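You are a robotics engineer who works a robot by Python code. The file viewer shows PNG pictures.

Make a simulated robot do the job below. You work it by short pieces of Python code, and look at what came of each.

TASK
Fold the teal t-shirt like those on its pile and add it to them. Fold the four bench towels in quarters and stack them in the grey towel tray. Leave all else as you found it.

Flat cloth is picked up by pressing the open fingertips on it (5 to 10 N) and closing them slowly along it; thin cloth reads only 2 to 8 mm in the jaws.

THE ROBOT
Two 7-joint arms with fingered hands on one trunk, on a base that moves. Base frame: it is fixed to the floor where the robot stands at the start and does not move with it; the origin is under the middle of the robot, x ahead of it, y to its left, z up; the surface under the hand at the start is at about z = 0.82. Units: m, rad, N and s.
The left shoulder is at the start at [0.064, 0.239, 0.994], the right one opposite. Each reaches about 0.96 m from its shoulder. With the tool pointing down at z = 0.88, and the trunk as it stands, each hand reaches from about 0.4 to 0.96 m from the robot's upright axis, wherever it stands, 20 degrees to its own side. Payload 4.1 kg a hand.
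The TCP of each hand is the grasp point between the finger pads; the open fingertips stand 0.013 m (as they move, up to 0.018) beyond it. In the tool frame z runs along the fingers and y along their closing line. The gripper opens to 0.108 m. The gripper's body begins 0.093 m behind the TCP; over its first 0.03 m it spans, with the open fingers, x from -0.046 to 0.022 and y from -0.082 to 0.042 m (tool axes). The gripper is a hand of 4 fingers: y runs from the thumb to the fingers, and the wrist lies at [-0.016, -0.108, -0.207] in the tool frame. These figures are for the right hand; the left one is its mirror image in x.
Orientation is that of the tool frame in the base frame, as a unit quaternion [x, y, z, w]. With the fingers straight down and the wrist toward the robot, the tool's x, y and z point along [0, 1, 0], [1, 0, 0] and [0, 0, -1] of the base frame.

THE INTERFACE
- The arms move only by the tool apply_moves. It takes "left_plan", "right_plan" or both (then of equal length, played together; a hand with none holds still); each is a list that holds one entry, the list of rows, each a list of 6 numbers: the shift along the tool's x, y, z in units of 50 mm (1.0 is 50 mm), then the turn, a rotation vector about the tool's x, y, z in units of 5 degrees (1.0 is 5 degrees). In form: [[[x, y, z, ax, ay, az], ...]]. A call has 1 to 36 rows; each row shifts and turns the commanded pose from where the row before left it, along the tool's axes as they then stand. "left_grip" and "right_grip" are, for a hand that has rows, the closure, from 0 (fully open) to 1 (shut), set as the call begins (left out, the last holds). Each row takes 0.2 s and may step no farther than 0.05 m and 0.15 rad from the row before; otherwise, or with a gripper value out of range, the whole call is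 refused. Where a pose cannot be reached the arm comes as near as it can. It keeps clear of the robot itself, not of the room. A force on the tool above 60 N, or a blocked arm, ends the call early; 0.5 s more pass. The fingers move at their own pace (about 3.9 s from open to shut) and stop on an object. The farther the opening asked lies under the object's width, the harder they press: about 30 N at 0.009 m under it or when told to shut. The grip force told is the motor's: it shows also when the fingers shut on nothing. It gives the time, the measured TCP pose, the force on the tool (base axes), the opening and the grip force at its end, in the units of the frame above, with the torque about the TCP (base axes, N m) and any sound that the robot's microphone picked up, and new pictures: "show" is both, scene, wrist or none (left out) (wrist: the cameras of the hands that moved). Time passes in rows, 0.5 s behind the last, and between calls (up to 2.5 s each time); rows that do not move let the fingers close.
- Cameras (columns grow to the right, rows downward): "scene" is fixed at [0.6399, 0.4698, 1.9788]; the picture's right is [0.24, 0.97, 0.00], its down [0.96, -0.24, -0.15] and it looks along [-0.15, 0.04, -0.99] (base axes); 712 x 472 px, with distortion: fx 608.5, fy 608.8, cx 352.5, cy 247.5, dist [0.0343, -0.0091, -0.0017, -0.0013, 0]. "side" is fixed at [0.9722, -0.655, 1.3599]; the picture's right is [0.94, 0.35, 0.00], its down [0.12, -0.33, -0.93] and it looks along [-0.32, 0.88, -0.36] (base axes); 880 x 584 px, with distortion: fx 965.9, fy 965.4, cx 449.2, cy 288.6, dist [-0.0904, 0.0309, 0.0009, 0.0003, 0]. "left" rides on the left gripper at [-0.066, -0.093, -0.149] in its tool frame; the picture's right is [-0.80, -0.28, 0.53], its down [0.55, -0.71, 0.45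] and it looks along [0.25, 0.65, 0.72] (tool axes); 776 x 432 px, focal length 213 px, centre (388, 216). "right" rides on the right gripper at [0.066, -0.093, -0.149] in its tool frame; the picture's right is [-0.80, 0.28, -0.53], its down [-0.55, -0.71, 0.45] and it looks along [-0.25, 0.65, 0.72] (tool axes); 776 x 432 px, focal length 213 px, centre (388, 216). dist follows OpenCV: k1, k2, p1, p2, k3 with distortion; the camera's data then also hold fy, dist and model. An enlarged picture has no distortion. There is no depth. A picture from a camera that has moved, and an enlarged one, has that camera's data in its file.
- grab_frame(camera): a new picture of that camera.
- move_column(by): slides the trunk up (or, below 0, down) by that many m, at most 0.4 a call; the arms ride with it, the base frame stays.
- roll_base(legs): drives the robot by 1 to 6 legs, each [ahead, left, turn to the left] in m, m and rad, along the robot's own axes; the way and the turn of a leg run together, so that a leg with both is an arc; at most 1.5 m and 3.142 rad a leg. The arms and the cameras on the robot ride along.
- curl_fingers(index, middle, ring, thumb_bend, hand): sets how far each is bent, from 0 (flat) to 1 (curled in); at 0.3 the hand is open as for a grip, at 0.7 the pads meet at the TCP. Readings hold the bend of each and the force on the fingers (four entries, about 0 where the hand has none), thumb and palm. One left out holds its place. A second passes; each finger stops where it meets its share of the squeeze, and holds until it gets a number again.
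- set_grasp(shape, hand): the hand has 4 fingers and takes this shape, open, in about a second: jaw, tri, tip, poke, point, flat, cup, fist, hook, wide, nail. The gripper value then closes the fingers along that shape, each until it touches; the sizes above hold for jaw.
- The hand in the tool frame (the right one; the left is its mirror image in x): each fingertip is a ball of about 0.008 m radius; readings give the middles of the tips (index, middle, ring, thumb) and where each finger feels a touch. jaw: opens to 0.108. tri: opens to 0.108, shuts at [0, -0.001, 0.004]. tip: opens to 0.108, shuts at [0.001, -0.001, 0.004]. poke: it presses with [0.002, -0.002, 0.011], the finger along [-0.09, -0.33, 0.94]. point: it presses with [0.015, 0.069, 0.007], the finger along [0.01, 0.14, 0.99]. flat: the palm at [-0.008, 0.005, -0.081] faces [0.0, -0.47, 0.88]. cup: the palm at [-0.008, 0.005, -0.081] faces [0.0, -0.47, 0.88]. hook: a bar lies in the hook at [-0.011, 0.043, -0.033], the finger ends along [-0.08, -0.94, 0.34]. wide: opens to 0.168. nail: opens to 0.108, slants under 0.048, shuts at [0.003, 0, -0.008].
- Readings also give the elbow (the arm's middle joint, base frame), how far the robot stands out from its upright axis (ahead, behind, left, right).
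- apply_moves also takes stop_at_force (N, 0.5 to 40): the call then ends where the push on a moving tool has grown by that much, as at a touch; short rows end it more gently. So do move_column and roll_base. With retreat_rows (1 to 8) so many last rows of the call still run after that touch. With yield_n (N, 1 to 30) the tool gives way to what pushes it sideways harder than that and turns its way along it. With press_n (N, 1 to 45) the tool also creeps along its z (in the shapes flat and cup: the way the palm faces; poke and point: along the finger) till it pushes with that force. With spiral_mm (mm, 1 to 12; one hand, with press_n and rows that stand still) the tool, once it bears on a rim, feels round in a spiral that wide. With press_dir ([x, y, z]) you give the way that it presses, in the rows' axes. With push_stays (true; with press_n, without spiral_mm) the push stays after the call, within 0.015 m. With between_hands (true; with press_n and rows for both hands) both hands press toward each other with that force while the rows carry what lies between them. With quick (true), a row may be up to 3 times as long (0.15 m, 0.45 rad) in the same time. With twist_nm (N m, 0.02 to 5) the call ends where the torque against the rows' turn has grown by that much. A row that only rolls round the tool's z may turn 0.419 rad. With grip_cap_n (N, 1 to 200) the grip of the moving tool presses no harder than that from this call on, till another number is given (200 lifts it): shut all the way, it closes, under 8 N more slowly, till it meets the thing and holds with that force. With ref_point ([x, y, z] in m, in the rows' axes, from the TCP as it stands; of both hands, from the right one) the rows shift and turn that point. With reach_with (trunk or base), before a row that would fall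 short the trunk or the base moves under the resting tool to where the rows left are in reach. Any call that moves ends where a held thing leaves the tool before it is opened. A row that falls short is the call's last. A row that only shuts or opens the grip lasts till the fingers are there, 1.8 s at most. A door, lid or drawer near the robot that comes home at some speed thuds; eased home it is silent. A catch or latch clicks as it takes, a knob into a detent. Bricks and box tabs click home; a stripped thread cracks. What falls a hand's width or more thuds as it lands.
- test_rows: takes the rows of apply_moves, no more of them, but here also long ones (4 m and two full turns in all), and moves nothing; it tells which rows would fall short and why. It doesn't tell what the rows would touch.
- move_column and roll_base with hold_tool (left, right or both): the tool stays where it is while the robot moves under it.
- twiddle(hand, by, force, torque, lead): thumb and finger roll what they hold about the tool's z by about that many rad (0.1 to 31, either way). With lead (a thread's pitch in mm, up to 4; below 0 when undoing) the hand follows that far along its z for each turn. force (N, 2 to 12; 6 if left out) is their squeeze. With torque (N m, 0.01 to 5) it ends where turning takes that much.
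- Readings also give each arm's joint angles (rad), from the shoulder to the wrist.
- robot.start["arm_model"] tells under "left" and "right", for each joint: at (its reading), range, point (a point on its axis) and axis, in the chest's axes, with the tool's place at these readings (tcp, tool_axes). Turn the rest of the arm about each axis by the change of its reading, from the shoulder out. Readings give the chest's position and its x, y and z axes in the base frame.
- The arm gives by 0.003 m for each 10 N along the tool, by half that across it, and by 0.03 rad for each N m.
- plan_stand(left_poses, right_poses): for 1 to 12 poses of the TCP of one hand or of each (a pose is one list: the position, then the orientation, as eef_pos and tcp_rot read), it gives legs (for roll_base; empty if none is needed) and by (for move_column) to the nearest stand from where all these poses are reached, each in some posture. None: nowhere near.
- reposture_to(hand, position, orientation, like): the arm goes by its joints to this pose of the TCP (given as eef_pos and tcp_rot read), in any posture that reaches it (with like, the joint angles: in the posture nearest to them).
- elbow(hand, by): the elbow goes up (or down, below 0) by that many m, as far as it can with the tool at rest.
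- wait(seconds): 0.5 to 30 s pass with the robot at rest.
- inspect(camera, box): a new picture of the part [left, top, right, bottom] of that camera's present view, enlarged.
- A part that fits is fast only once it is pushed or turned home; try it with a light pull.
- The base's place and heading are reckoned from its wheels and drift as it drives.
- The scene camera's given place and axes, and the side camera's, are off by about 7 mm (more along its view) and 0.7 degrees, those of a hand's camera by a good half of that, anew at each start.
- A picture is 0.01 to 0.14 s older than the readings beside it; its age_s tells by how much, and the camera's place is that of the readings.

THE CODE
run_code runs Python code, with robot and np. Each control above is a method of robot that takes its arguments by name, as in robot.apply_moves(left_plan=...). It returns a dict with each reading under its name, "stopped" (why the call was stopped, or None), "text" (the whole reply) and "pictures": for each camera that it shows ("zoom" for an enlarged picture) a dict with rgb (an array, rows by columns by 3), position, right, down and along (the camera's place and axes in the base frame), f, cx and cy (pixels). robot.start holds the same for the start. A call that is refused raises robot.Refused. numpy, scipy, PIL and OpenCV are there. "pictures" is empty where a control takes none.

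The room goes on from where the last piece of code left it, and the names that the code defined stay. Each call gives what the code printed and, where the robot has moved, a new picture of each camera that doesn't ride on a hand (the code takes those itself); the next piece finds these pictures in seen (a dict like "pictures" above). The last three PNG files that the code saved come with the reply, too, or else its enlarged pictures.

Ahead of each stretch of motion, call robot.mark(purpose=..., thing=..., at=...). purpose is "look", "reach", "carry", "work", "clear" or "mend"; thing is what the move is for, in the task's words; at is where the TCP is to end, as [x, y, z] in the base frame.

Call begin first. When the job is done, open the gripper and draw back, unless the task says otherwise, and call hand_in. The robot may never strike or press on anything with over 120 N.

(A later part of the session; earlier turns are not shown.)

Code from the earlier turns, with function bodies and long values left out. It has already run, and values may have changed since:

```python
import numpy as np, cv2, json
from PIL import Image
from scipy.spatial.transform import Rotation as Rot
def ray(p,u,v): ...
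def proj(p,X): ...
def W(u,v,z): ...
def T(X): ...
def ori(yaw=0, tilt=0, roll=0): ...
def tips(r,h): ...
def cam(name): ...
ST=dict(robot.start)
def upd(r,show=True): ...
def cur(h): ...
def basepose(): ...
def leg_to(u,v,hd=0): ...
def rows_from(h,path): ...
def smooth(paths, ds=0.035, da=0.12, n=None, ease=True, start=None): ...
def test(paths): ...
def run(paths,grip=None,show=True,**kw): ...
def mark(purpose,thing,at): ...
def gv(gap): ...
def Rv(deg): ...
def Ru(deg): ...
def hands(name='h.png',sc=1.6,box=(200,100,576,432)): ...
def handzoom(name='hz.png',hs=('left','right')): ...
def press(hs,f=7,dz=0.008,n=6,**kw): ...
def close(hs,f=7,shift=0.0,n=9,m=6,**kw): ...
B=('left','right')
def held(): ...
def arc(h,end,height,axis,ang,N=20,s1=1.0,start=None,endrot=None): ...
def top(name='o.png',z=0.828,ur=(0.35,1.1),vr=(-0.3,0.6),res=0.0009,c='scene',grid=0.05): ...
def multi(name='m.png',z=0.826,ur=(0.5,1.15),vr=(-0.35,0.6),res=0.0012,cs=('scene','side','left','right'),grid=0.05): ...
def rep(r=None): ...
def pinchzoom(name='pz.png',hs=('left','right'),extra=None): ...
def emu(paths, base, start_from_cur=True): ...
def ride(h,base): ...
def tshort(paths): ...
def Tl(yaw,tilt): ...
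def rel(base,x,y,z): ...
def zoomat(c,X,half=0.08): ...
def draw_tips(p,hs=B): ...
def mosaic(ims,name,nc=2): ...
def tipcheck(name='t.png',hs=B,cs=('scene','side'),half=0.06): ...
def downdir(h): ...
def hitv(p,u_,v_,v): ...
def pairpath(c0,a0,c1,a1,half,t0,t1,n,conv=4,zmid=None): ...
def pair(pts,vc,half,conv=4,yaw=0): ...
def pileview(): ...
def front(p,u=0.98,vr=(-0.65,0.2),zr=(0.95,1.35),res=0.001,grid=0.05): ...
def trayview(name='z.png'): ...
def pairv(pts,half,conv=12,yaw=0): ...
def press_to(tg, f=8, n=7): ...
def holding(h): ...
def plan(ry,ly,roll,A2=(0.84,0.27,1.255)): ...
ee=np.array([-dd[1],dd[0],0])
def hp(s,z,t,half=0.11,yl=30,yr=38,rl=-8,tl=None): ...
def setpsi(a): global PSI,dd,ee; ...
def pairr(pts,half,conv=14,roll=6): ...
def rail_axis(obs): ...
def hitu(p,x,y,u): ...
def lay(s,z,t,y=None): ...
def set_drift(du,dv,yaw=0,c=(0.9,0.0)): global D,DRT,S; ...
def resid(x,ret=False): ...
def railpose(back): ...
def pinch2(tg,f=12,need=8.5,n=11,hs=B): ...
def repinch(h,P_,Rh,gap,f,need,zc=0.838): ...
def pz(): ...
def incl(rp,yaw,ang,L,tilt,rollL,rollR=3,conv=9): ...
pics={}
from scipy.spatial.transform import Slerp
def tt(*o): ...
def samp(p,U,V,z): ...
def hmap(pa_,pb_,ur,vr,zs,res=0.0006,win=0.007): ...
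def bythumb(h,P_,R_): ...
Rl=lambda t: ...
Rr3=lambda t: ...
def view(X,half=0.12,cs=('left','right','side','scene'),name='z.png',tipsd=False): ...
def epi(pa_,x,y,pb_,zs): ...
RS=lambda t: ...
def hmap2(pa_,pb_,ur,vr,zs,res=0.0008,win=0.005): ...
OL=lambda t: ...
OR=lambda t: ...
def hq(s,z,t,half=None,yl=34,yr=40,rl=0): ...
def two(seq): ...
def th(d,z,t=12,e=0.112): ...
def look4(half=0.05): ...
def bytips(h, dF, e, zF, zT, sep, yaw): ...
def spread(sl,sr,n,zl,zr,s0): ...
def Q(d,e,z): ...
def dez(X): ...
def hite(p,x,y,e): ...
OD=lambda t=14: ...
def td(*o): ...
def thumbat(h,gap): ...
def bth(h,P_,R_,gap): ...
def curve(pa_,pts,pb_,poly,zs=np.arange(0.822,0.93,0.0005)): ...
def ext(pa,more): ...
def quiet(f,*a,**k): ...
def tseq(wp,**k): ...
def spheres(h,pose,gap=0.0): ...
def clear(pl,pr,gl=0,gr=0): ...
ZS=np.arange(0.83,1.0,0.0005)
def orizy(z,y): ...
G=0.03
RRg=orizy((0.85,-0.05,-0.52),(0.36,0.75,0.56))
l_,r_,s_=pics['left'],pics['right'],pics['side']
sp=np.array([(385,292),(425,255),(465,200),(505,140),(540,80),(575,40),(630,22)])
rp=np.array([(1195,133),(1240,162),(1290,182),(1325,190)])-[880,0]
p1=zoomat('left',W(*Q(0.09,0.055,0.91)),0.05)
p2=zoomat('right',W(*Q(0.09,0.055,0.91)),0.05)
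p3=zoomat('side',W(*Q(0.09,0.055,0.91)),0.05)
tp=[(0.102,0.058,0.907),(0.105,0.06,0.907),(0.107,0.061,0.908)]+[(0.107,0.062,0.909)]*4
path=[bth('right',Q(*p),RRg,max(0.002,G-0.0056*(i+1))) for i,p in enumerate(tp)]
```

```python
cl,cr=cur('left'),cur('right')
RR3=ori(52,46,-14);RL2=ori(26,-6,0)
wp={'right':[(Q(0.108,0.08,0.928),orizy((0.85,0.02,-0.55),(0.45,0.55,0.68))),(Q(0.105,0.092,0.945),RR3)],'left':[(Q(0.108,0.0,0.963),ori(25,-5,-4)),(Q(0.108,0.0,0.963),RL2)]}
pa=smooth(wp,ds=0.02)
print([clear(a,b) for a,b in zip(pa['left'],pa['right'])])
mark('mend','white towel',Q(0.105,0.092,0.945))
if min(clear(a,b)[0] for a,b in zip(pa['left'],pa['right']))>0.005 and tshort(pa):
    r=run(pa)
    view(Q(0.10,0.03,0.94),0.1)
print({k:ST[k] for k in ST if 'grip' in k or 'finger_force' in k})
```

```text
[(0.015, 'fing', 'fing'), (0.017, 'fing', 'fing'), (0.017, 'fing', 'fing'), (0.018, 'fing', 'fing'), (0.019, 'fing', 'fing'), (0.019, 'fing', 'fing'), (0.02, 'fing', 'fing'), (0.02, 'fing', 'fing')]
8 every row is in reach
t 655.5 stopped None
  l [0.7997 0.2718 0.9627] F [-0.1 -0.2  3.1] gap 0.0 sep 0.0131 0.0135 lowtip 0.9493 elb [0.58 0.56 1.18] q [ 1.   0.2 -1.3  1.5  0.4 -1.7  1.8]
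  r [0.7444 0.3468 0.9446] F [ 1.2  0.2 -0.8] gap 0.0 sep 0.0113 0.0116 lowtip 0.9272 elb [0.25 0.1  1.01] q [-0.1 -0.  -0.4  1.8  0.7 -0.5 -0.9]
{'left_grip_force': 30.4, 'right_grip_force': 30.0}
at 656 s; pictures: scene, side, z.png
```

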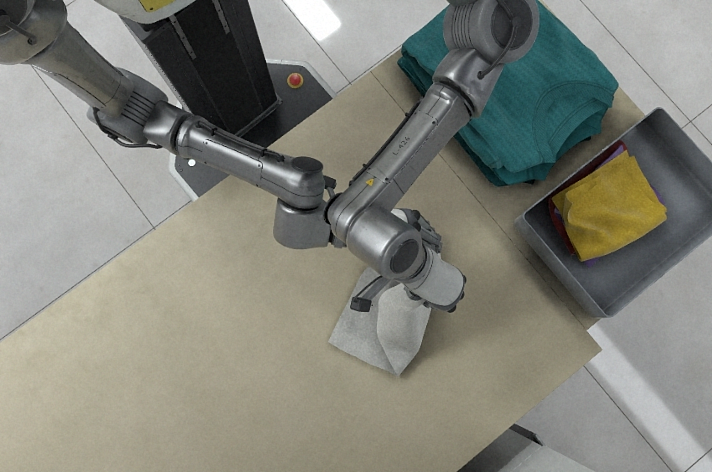

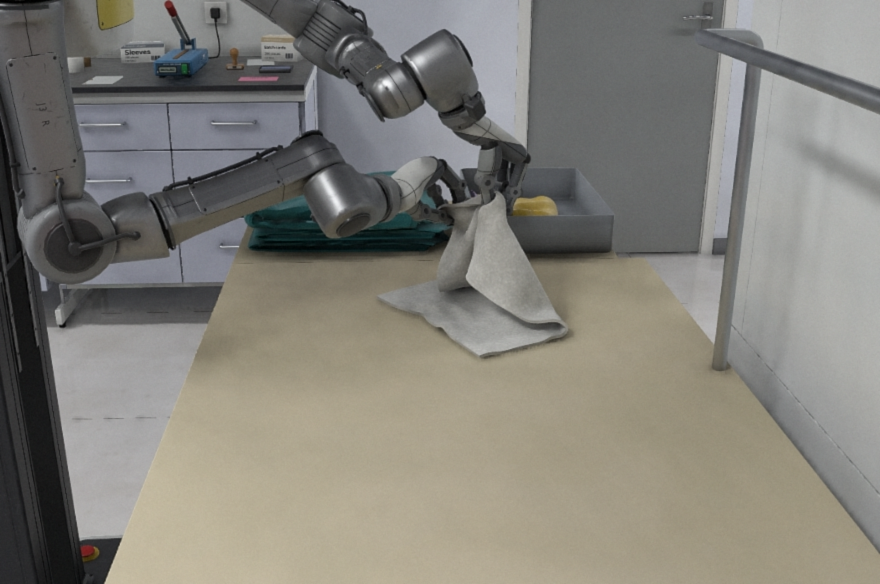

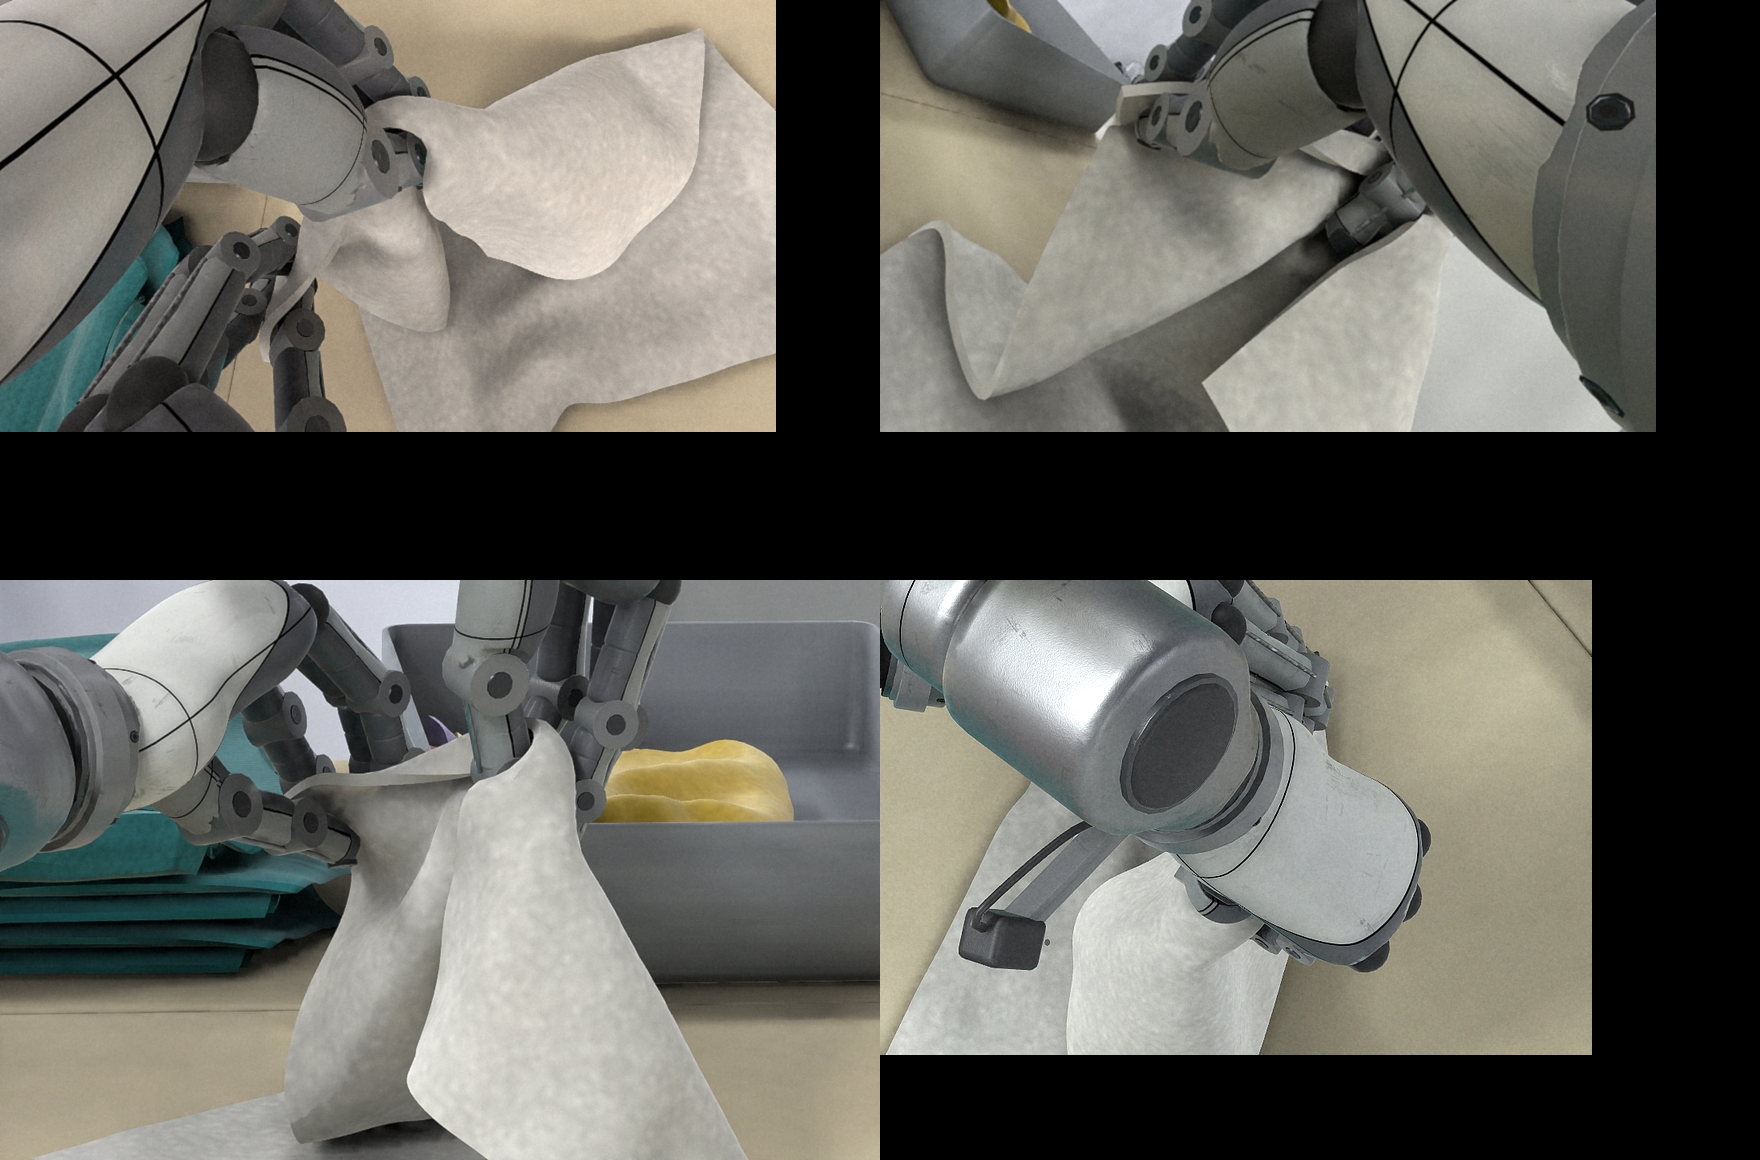

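```python
mark('mend','white towel',Q(0.108,-0.05,0.96))
RL2=ori(28,-4,0)
cl=cur('left')
pa=smooth({'left':[(Q(0.108,-0.052,0.96),RL2)]},n=6,ease=False)
pa['left']=[cl]*2+pa['left']
r=run(pa,grip={'left':1.0},grip_cap_n=2)
print(ST['left_grip_force'],ST['right_grip_force'])
view(Q(0.10,-0.01,0.94),0.11)
```

```text
t 657.9 stopped None
  l [0.8274 0.2309 0.9593] F [-3.8  5.8  1.2] gap 0.0 sep 0.0163 0.0165 lowtip 0.9456 elb [0.58 0.51 1.2 ] q [ 1.   0.1 -1.3  1.3  0.5 -1.6  1.9]
  r [0.7455 0.3436 0.9448] F [ 3.5 -3.9  0.6] gap 0.0 sep 0.0113 0.0116 lowtip 0.9274 elb [0.25 0.1  1.01] q [-0.  -0.  -0.4  1.8  0.7 -0.4 -0.9]
2.2 30.7
at 659 s; pictures: scene, side, z.png
```

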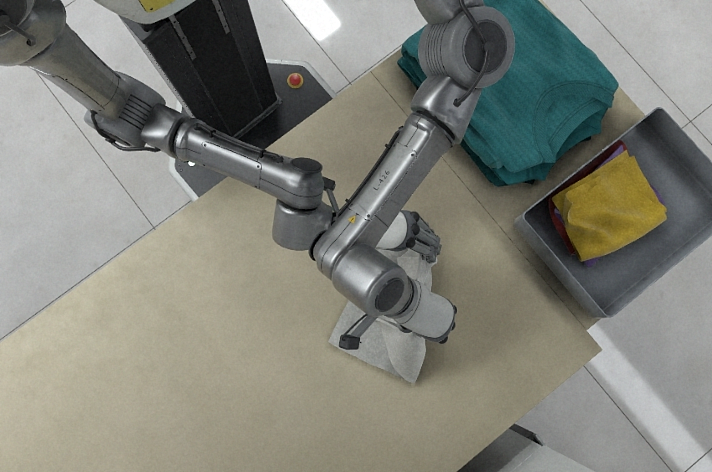

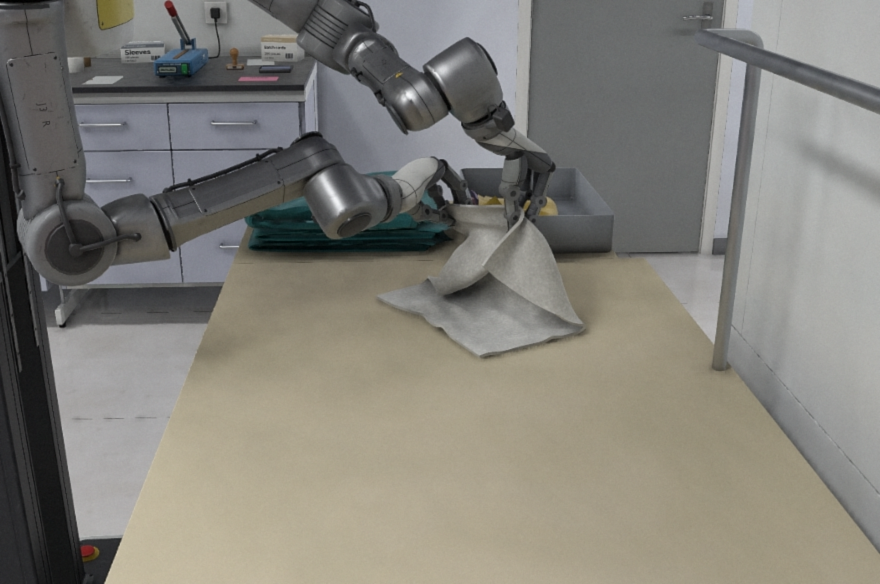

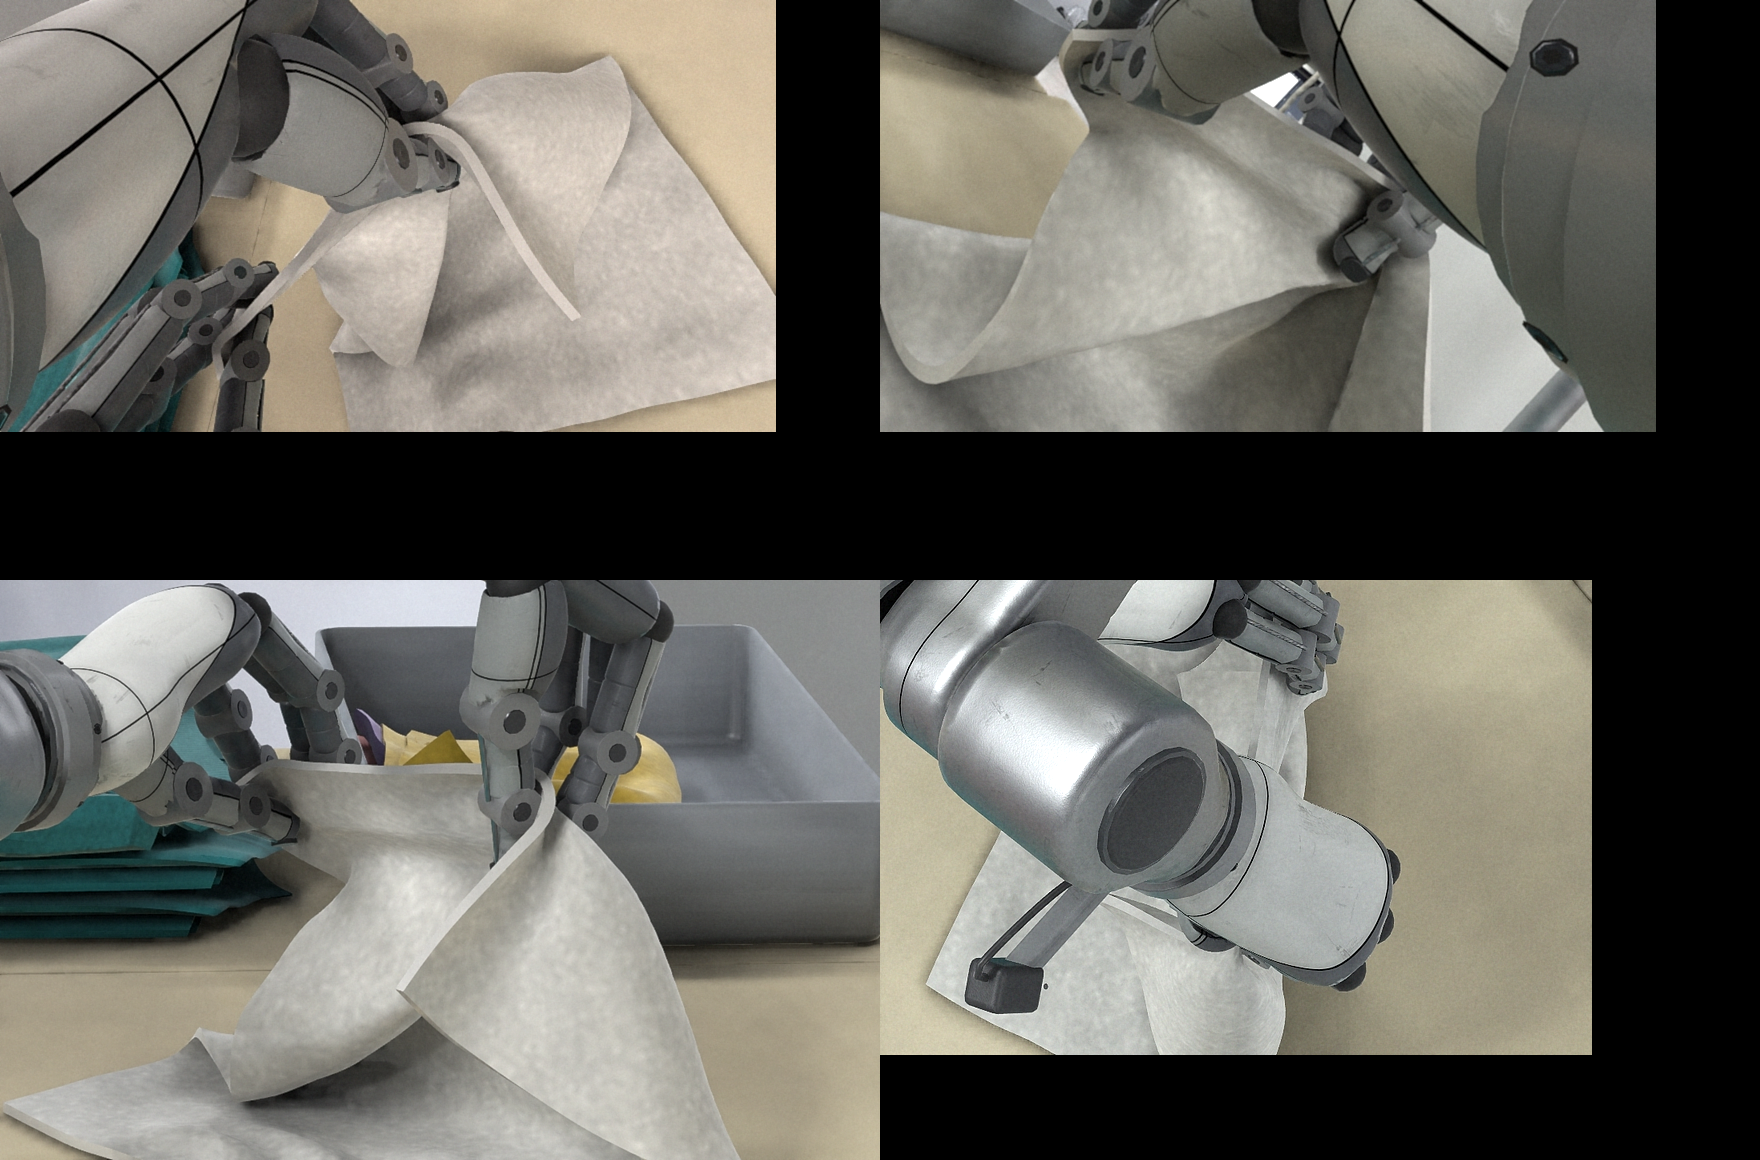

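```python
l_,r_,s_=pics['left'],pics['right'],pics['side']
td((l_,577,318),(s_,402,412))
sp=np.array([(402,412),(450,345),(500,285),(535,250),(550,215),(540,195)])
curve(l_,[(540,265),(505,205),(475,160),(450,135),(425,125)],s_,sp,zs=ZS)
for h in B: print([dez(x).tolist() for x in tips(ST,h)])
```

```text
[ 0.0311 -0.0602  0.9215] [0.0024 0.0024]
(540, 265) [0.0493, -0.0598, 0.9335] 0.3
(505, 205) [0.0685, -0.0661, 0.9565] 0.3
(475, 160) [0.0842, -0.0685, 0.969] 0.1
(450, 135) [0.0947, -0.0671, 0.9765] 0.2
(425, 125) [0.0968, -0.0649, 0.99] 0.0
[[0.1101, -0.0601, 0.9541], [0.1124, -0.0417, 0.9536], [0.112, -0.0225, 0.959], [0.0951, -0.0488, 0.9558]]
[[0.1071, 0.1, 0.9417], [0.1101, 0.0769, 0.946], [0.1085, 0.0623, 0.9496], [0.1006, 0.0879, 0.9354]]
at 659 s; pictures: none, as the robot has not moved
```

```python
mark('mend','white towel',Q(0.108,-0.105,0.955))
RL2=ori(28,-2,0)
pa=smooth({'left':[(Q(0.107,-0.106,0.955),RL2)]},n=7,ease=False)
r=run(pa,grip={'left':1.0},grip_cap_n=1.5)
print(ST['left_grip_force'],ST['right_grip_force'],holding('left'))
c=cur('left')
r=run({'left':[(c[0]+0.002*ee,c[1]),(c[0]+0.004*ee,c[1]),(c[0]+0.005*ee,c[1])]},grip={'left':1.0},grip_cap_n=200)
print(ST['left_grip_force'])
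for h in B: print([dez(x).tolist() for x in tips(ST,h)])
view(Q(0.10,-0.03,0.92),0.14)
```

```text
t 661.4 stopped None
  l [0.8601 0.1844 0.9553] F [-5.5  6.6  2.2] gap 0.0 sep 0.0159 0.0161 lowtip 0.9424 elb [0.58 0.44 1.23] q [ 1.2 -0.  -1.4  1.   0.5 -1.5  1.9]
  r [0.7457 0.3427 0.9445] F [ 5.  -5.1  0. ] gap 0.0 sep 0.0113 0.0116 lowtip 0.9271 elb [0.25 0.1  1.01] q [-0.  -0.  -0.4  1.8  0.7 -0.4 -0.9]
1.7 29.9 True
t 662.6 stopped None
  l [0.8579 0.1886 0.9552] F [-4.3  5.9  1.9] gap 0.0 sep 0.0130 0.0126 lowtip 0.9431 elb [0.59 0.45 1.24] q [ 1.2 -0.  -1.4  1.   0.6 -1.5  1.9]
  r [0.7455 0.3433 0.9445] F [ 4.3 -4.6 -0.6] gap 0.0 sep 0.0113 0.0116 lowtip 0.9271 elb [0.25 0.1  1.01] q [-0.  -0.  -0.4  1.8  0.7 -0.4 -0.9]
30.2
[[0.1084, -0.1124, 0.9514], [0.1102, -0.0932, 0.9511], [0.1123, -0.0741, 0.9548], [0.0967, -0.1007, 0.9513]]
[[0.1069, 0.0996, 0.9414], [0.11, 0.0765, 0.9457], [0.1084, 0.0619, 0.9493], [0.1005, 0.0876, 0.9351]]
at 663 s; pictures: scene, side, z.png
```

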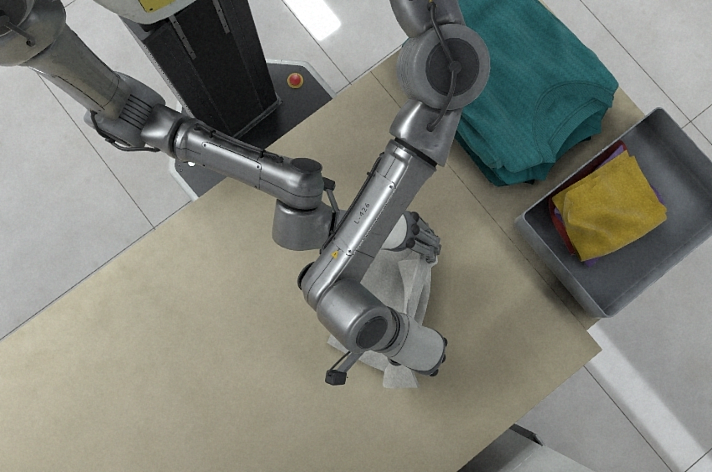

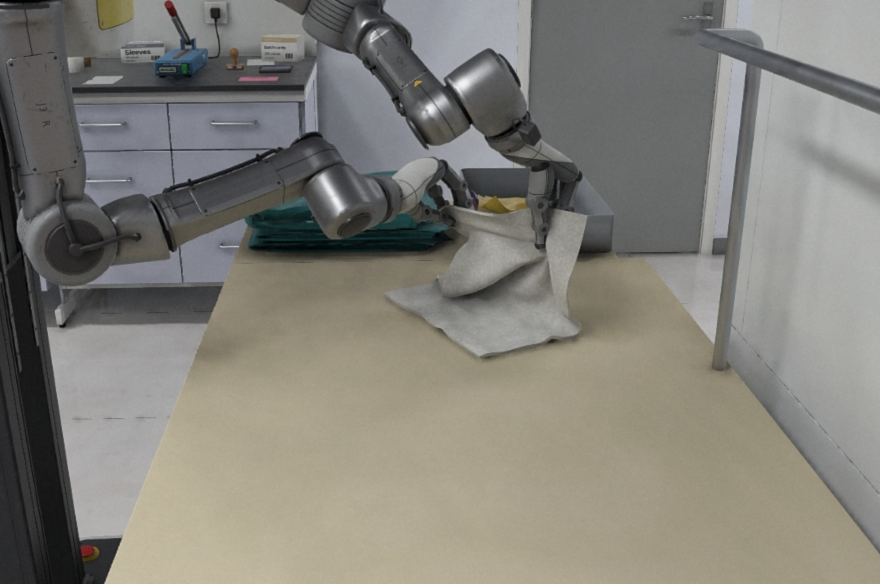

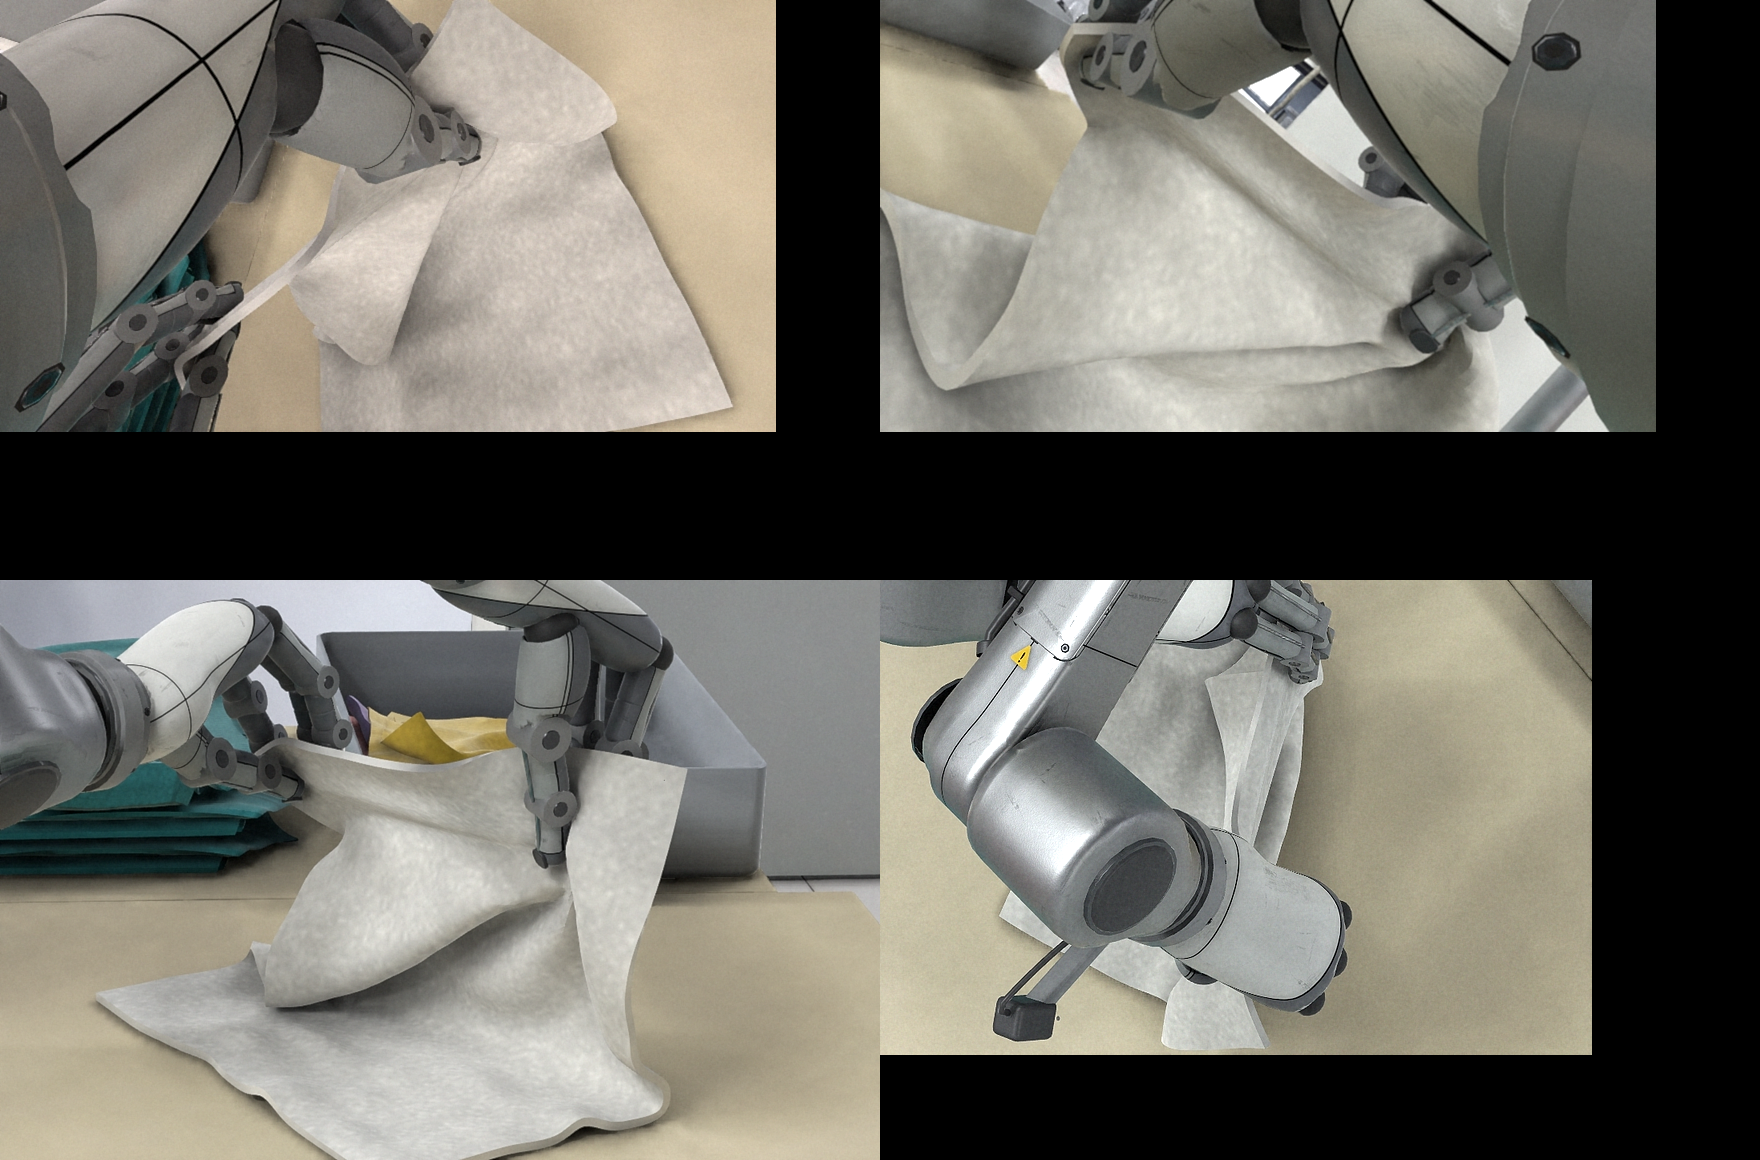

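```python
l_,r_,s_,c_=pics['left'],pics['right'],pics['side'],pics['scene']
def onz(p,x,y,z=0.825):
    o=np.array(p['position']);rr=ray(p,x,y);return dez(o+rr*(z-o[2])/rr[2])
print('bottom L',onz(s_,97,414),' bottom R',onz(l_,732,406),onz(c_,121,335))
print('fold R',onz(s_,660,535,0.823),'fold L');td((s_,252,370),(r_,3,192))
print('valley');td((s_,268,425),(r_,948-880,389),(l_,385,366))
print('top R corner');td((s_,686,188),(c_,1265-880,1047-580))
print('top L corner', [np.round(proj(l_,x)[0]) for x in tips(ST,'right')])
view(Q(0.09,0.09,0.9),0.09,cs=('left','right','side'))
```

```text
bottom L [0.0189 0.1397 0.825 ]  bottom R [-0.0295 -0.1177  0.825 ] [-0.0231 -0.1213  0.825 ]
fold R [ 0.1332 -0.1505  0.823 ] fold L
[0.1043 0.1146 0.838 ] [0.001 0.001]
valley
[0.062  0.0594 0.8339] [0.0044 0.0011 0.0041]
top R corner
[ 0.1379 -0.149   0.9933] [0.0008 0.0008]
top L corner [array([198., 335.]), array([217., 310.]), array([228., 300.]), array([222., 336.])]
at 663 s; pictures: z.png
```

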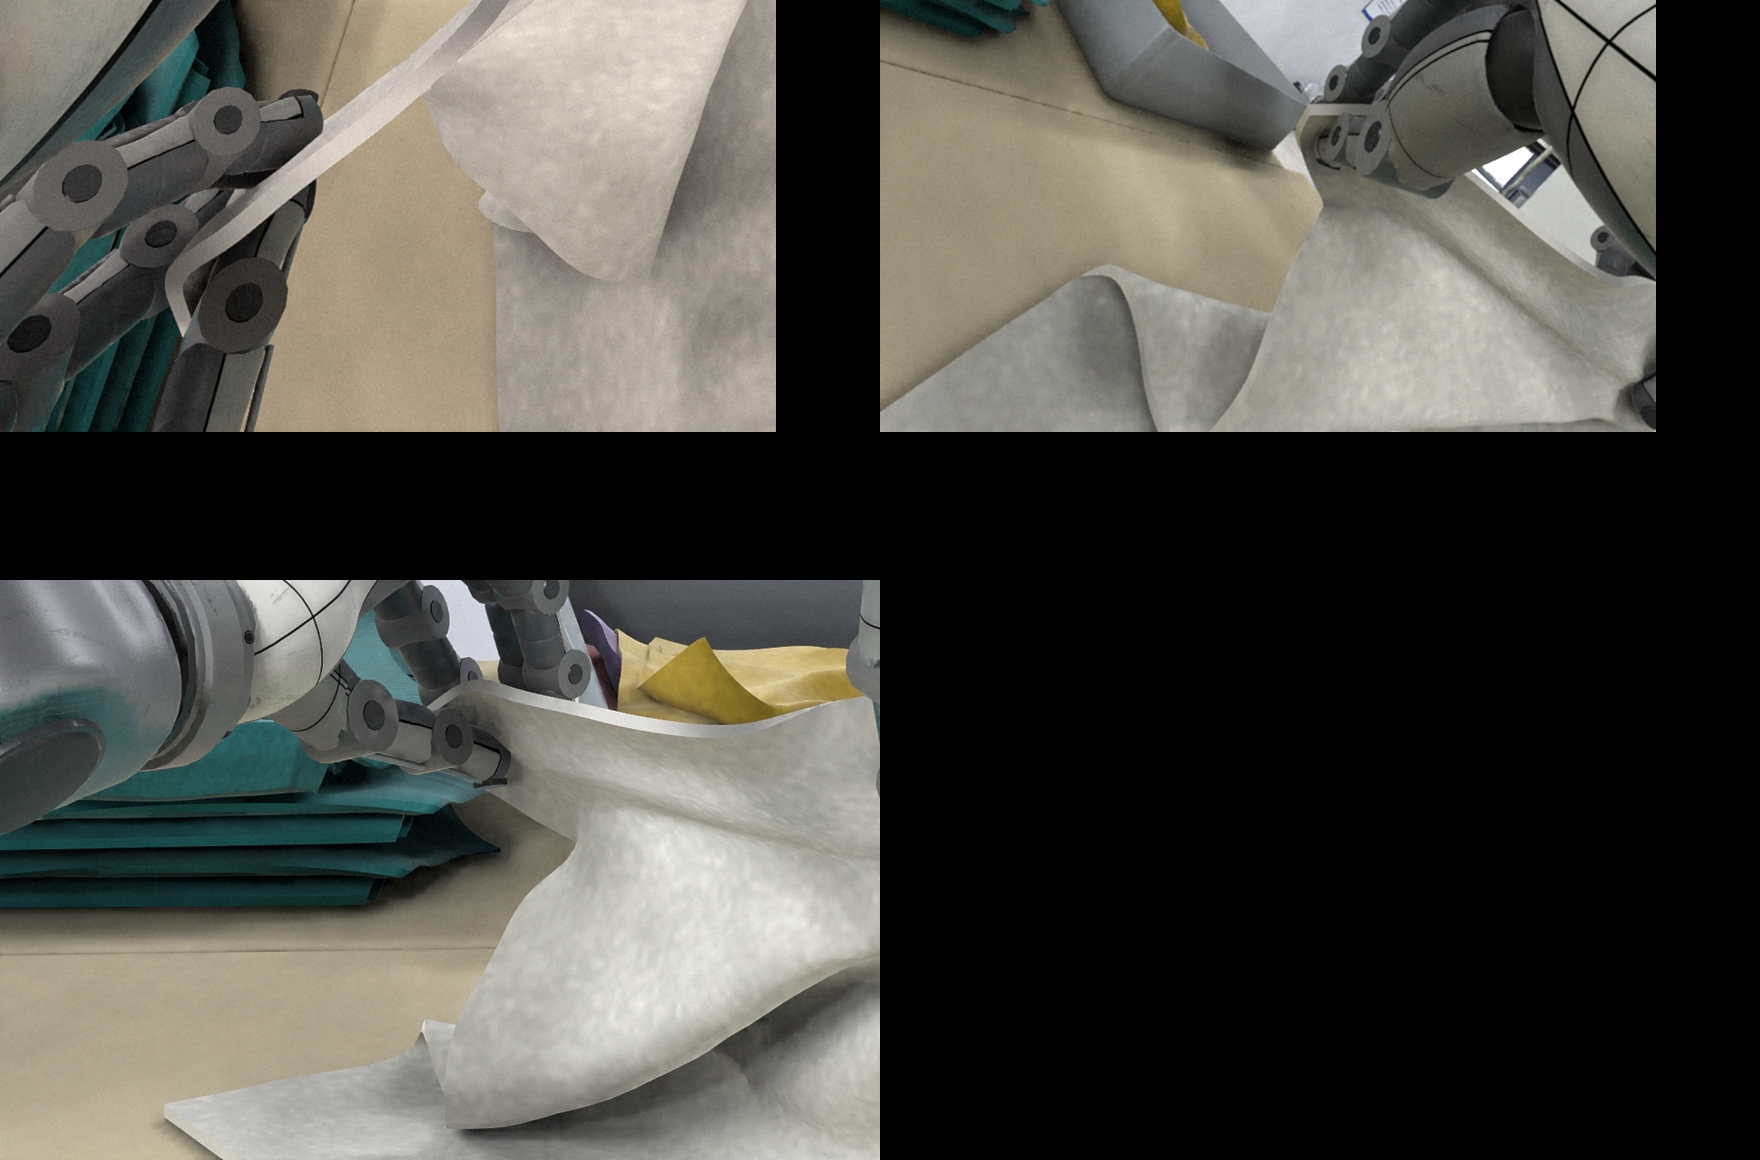

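```python
Pn=Q(-0.0035,0.0105,0);print(Pn)
P0=Pn.copy();setpsi(24.3)
print([dez(W(*cur(h)[0])) for h in B])
def pose7(p,R_): return [float(a) for a in np.r_[W(*p),R_.as_quat()]]
for yaw in (-66,-45,-30):
    c=Q(0.09,0,0.838);pp=pairr([(c[0],c[1],0.838,2,yaw)],0.055,11,6)
    o=robot.plan_stand(left_poses=[pose7(*pp['left'][0])],right_poses=[pose7(*pp['right'][0])]);print(yaw,o['text'][:200])
for lo in [(15,0,0),(24,5,0),(35,10,0),(45,20,0),(24,10,10),(35,15,12)]:
  for ro in [(45,45,-8),(35,45,0),(55,45,-8)]:
    print(lo,ro,clear((Q(0.037,-0.08,0.842),ori(*lo)),(Q(0.02,0.105,0.848),ori(*ro))),clear((Q(-0.02,-0.08,0.842),ori(*lo)),(Q(-0.03,0.105,0.848),ori(*ro))))
```

```text
[0.7017 0.2177 0.    ]
[array([ 0.1304, -0.0908,  0.9552]), array([0.0917, 0.0964, 0.9445])]
-66 legs: [[0.15, -0.075, 0.0]]
by: 0.0
-45 legs: [[0.075, 0.0, 0.0]]
by: -0.1
-30 legs: [[0.075, 0.0, 0.0]]
by: 0.0
(15, 0, 0) (45, 45, -8) (0.074, 'housing', 'flange') (0.072, 'housing', 'flange')
(15, 0, 0) (35, 45, 0) (0.078, 'housing', 'flange') (0.076, 'housing', 'flange')
(15, 0, 0) (55, 45, -8) (0.057, 'housing', 'flange') (0.055, 'housing', 'housing')
(24, 5, 0) (45, 45, -8) (0.064, 'housing', 'housing') (0.06, 'housing', 'housing')
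(24, 5, 0) (35, 45, 0) (0.072, 'housing', 'housing') (0.068, 'housing', 'housing')
(24, 5, 0) (55, 45, -8) (0.04, 'housing', 'housing') (0.036, 'housing', 'housing')
(35, 10, 0) (45, 45, -8) (0.063, 'housing', 'housing') (0.06, 'housing', 'housing')
(35, 10, 0) (35, 45, 0) (0.072, 'housing', 'housing') (0.069, 'housing', 'housing')
(35, 10, 0) (55, 45, -8) (0.032, 'housing', 'housing') (0.029, 'housing', 'housing')
(45, 20, 0) (45, 45, -8) (0.064, 'housing', 'housing') (0.062, 'housing', 'housing')
(45, 20, 0) (35, 45, 0) (0.076, 'housing', 'housing') (0.073, 'housing', 'housing')
(45, 20, 0) (55, 45, -8) (0.026, 'housing', 'housing') (0.024, 'housing', 'housing')
(24, 10, 10) (45, 45, -8) (0.067, 'housing', 'housing') (0.064, 'housing', 'housing')
(24, 10, 10) (35, 45, 0) (0.077, 'housing', 'housing') (0.074, 'housing', 'housing')
(24, 10, 10) (55, 45, -8) (0.035, 'housing', 'housing') (0.032, 'housing', 'housing')
(35, 15, 12) (45, 45, -8) (0.086, 'housing', 'housing') (0.083, 'housing', 'housing')
(35, 15, 12) (35, 45, 0) (0.097, 'housing', 'housing') (0.094, 'housing', 'housing')
(35, 15, 12) (55, 45, -8) (0.048, 'housing', 'housing') (0.045, 'housing', 'housing')
at 663 s; pictures: scene, side
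```

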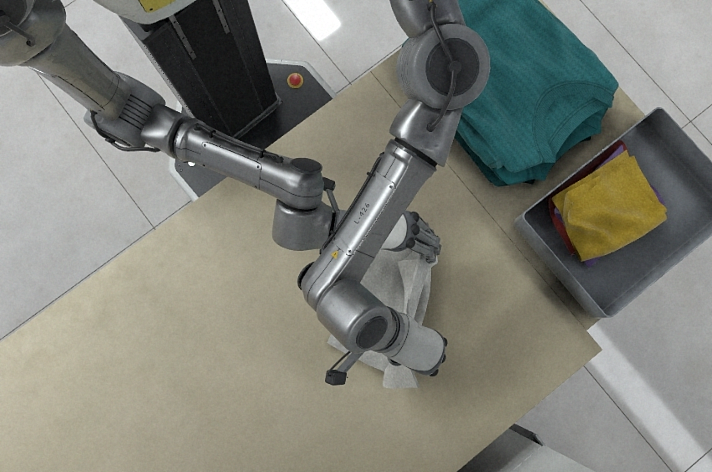

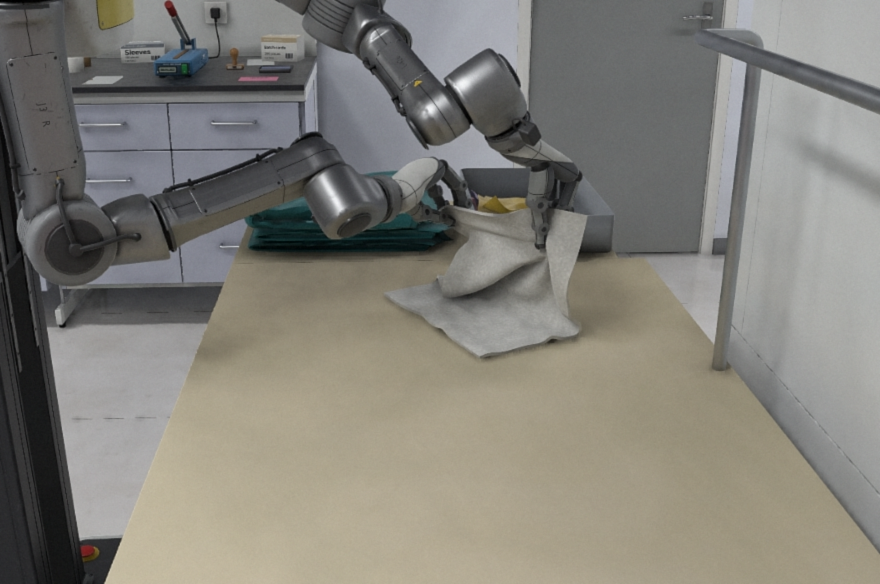

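```python
mark('work','white towel',Q(0.04,-0.08,0.86))
RLf=ori(33,15,6);RRf=ori(40,42,-4)
wp={'left':[(Q(0.095,-0.081,0.944),ori(30,4,2)),(Q(0.058,-0.079,0.905),ori(32,10,4)),(Q(0.04,-0.079,0.862),RLf)],
    'right':[(Q(0.078,0.102,0.952),ori(48,45,-10)),(Q(0.042,0.105,0.915),ori(44,43,-7)),(Q(0.024,0.105,0.868),RRf)]}
pa=smooth(wp,ds=0.02)
print(min(clear(a,b) for a,b in zip(pa['left'],pa['right'])))
if tshort(pa):
    r=run(pa)
    view(Q(0.07,0.0,0.84),0.17)
```

```text
(0.057, 'housing', 'housing')
9 left hand would fall short: row 8, 9 (row 8: the arm would meet the robot's body; short by 0.011 m and 0.017 rad; the last pose is in reach with the trunk moved by -0.1 m; with reach_with the robot looks for a place from which the rows are in reach)
at 663 s; pictures: scene, side
```

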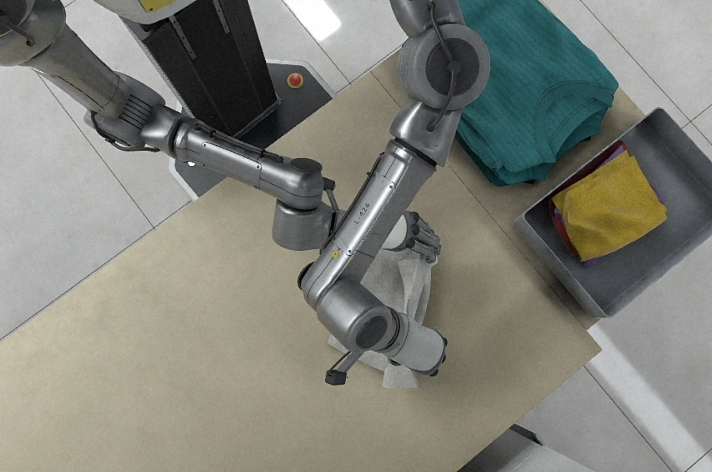

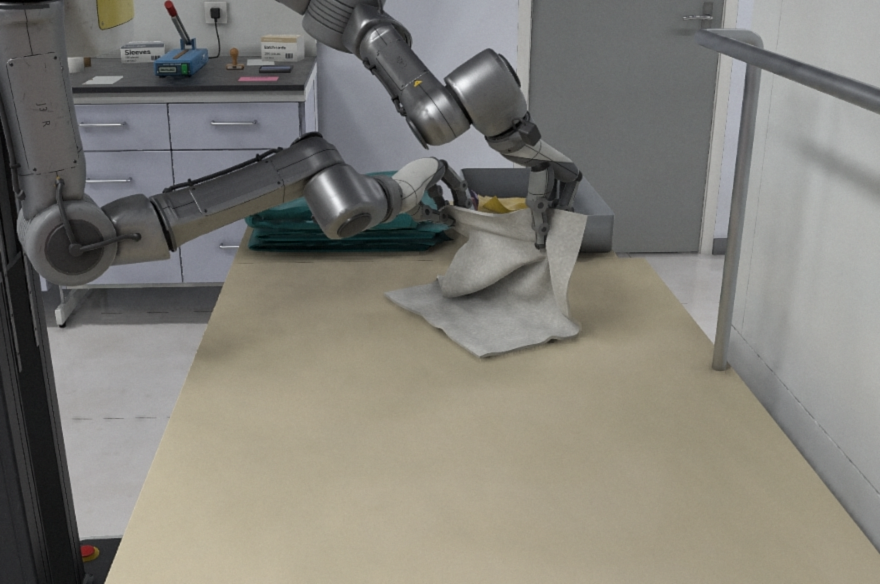

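```python
def mix(a,b,s): return Slerp([0,1],Rot.concatenate([a,b]))(s)
cl,cr=cur('left'),cur('right')
def laywp(RLf,RRf,rel=True):
    wp={'left':[(Q(0.095,-0.081,0.944),mix(cl[1],RLf,0.35)),(Q(0.058,-0.079,0.905),mix(cl[1],RLf,0.7)),(Q(0.04,-0.079,0.862),RLf)],
    'right':[(Q(0.078,0.102,0.952),mix(cr[1],RRf,0.35)),(Q(0.042,0.105,0.915),mix(cr[1],RRf,0.7)),(Q(0.024,0.105,0.868),RRf)]}
    if rel:
        wp['left']+=[(Q(0.035,-0.079,0.838),RLf),(Q(-0.025,-0.079,0.838),RLf)];wp['right']+=[(Q(0.02,0.105,0.848),RRf),(Q(-0.02,0.105,0.848),RRf)]
    return wp
for lo in [(20,10,0),(10,10,0),(20,5,0),(15,15,-6),(25,0,0),(0,15,0)]:
  for ro in [(40,42,-4),(50,42,-8),(45,35,-8)]:
    wp=laywp(ori(*lo),ori(*ro));v,t=tseq(wp)
    print(lo,ro,clear(wp['left'][-1],wp['right'][-1]),v,'' if v else t[:110])
```

```text
(20, 10, 0) (40, 42, -4) (0.018, 'housing', 'housing') True 
(20, 10, 0) (50, 42, -8) (0.001, 'housing', 'housing') True 
(20, 10, 0) (45, 35, -8) (-0.009, 'housing', 'housing') False 5 left hand would fall short: row 5 (row 5: the arm would meet the other arm; short by 0.045 m and 0.0 rad; th
(10, 10, 0) (40, 42, -4) (0.008, 'housing', 'housing') True 
(10, 10, 0) (50, 42, -8) (-0.005, 'housing', 'housing') True 
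(10, 10, 0) (45, 35, -8) (-0.022, 'housing', 'housing') False 5 left hand would fall short: row 5 (row 5: the arm would meet the other arm; short by 0.044 m and 0.0 rad; th
(20, 5, 0) (40, 42, -4) (0.038, 'housing', 'housing') True 
(20, 5, 0) (50, 42, -8) (0.022, 'housing', 'housing') True 
(20, 5, 0) (45, 35, -8) (0.01, 'housing', 'housing') True 
(15, 15, -6) (40, 42, -4) (-0.02, 'housing', 'housing') False 5 left hand would fall short: row 5 (row 5: the arm would meet the other arm; short by 0.042 m and 0.0 rad; th
(15, 15, -6) (50, 42, -8) (-0.031, 'housing', 'housing') False 5 left hand would fall short: row 4, 5 (row 4: the arm would meet the other arm; short by 0.025 m and 0.017 ra
(15, 15, -6) (45, 35, -8) (-0.051, 'housing', 'housing') False 5 left hand would fall short: row 3, 4, 5 (row 3: the arm would meet the other arm; short by 0.021 m and 0.052
(25, 0, 0) (40, 42, -4) (0.062, 'housing', 'housing') True 
(25, 0, 0) (50, 42, -8) (0.046, 'housing', 'housing') True 
(25, 0, 0) (45, 35, -8) (0.035, 'housing', 'housing') True 
(0, 15, 0) (40, 42, -4) (-0.018, 'housing', 'housing') False 6 left hand would fall short: row 6 (row 6: the arm would meet the robot's body; short by 0.003 m and 0.0 rad;
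(0, 15, 0) (50, 42, -8) (-0.023, 'housing', 'housing') False 6 left hand would fall short: row 6 (row 6: the arm would meet the other arm; short by 0.023 m and 0.0 rad; th
(0, 15, 0) (45, 35, -8) (-0.05, 'housing', 'housing') False 6 left hand would fall short: row 4, 5, 6 (row 4: the arm would meet the other arm; short by 0.013 m and 0.035
at 663 s; pictures: scene, side
```

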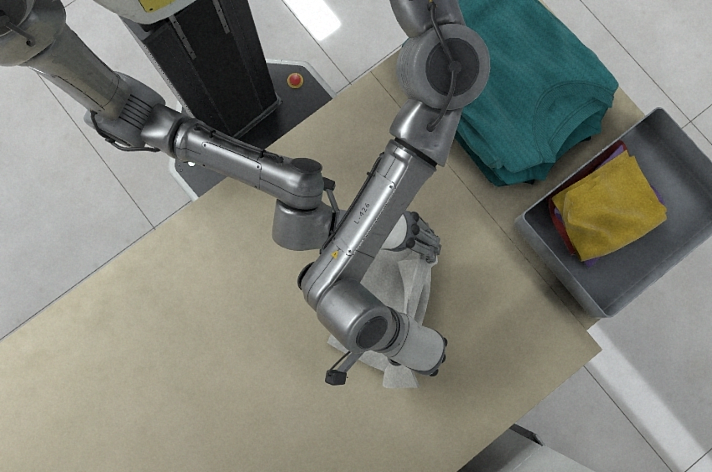

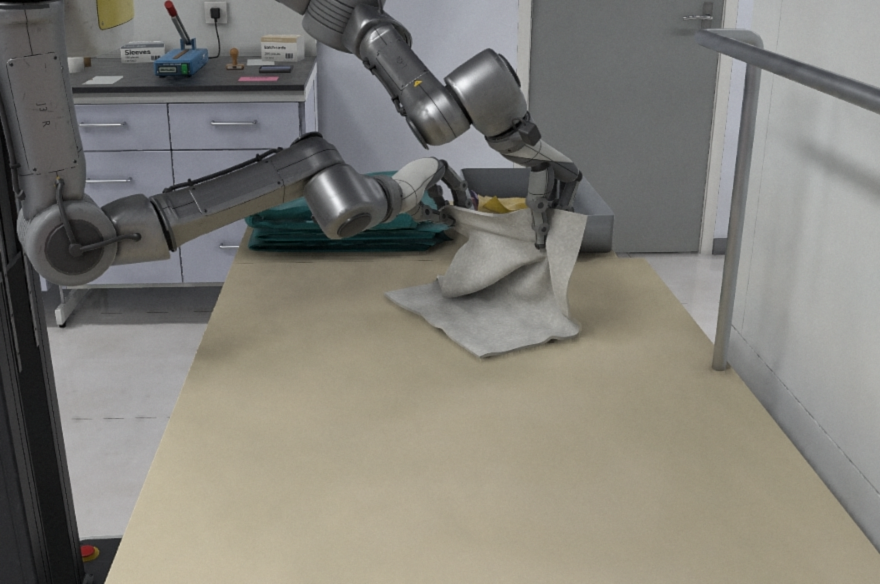

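```python
RLf=ori(22,6,0);RRf=ori(40,42,-4)
pa=smooth(laywp(RLf,RRf,False),ds=0.02)
mark('work','white towel',Q(0.04,-0.079,0.862))
if tshort(pa):
    r=run(pa)
    view(Q(0.07,0.0,0.84),0.17)
```

```text
9 every row is in reach
t 665.2 stopped None
  l [0.7703 0.1608 0.863 ] F [-2.2  2.3  3.3] gap 0.0 sep 0.0123 0.0129 lowtip 0.8488 elb [0.56 0.43 1.19] q [ 1.1 -0.1 -1.8  1.1  0.5 -1.4  2.2]
  r [0.6795 0.3237 0.8673] F [ 1.  -0.9  1.1] gap 0.0 sep 0.0113 0.0116 lowtip 0.8502 elb [0.19 0.08 1.01] q [-0.2  0.  -0.5  1.8  0.6 -0.3 -0.7]
at 665 s; pictures: scene, side, z.png
```

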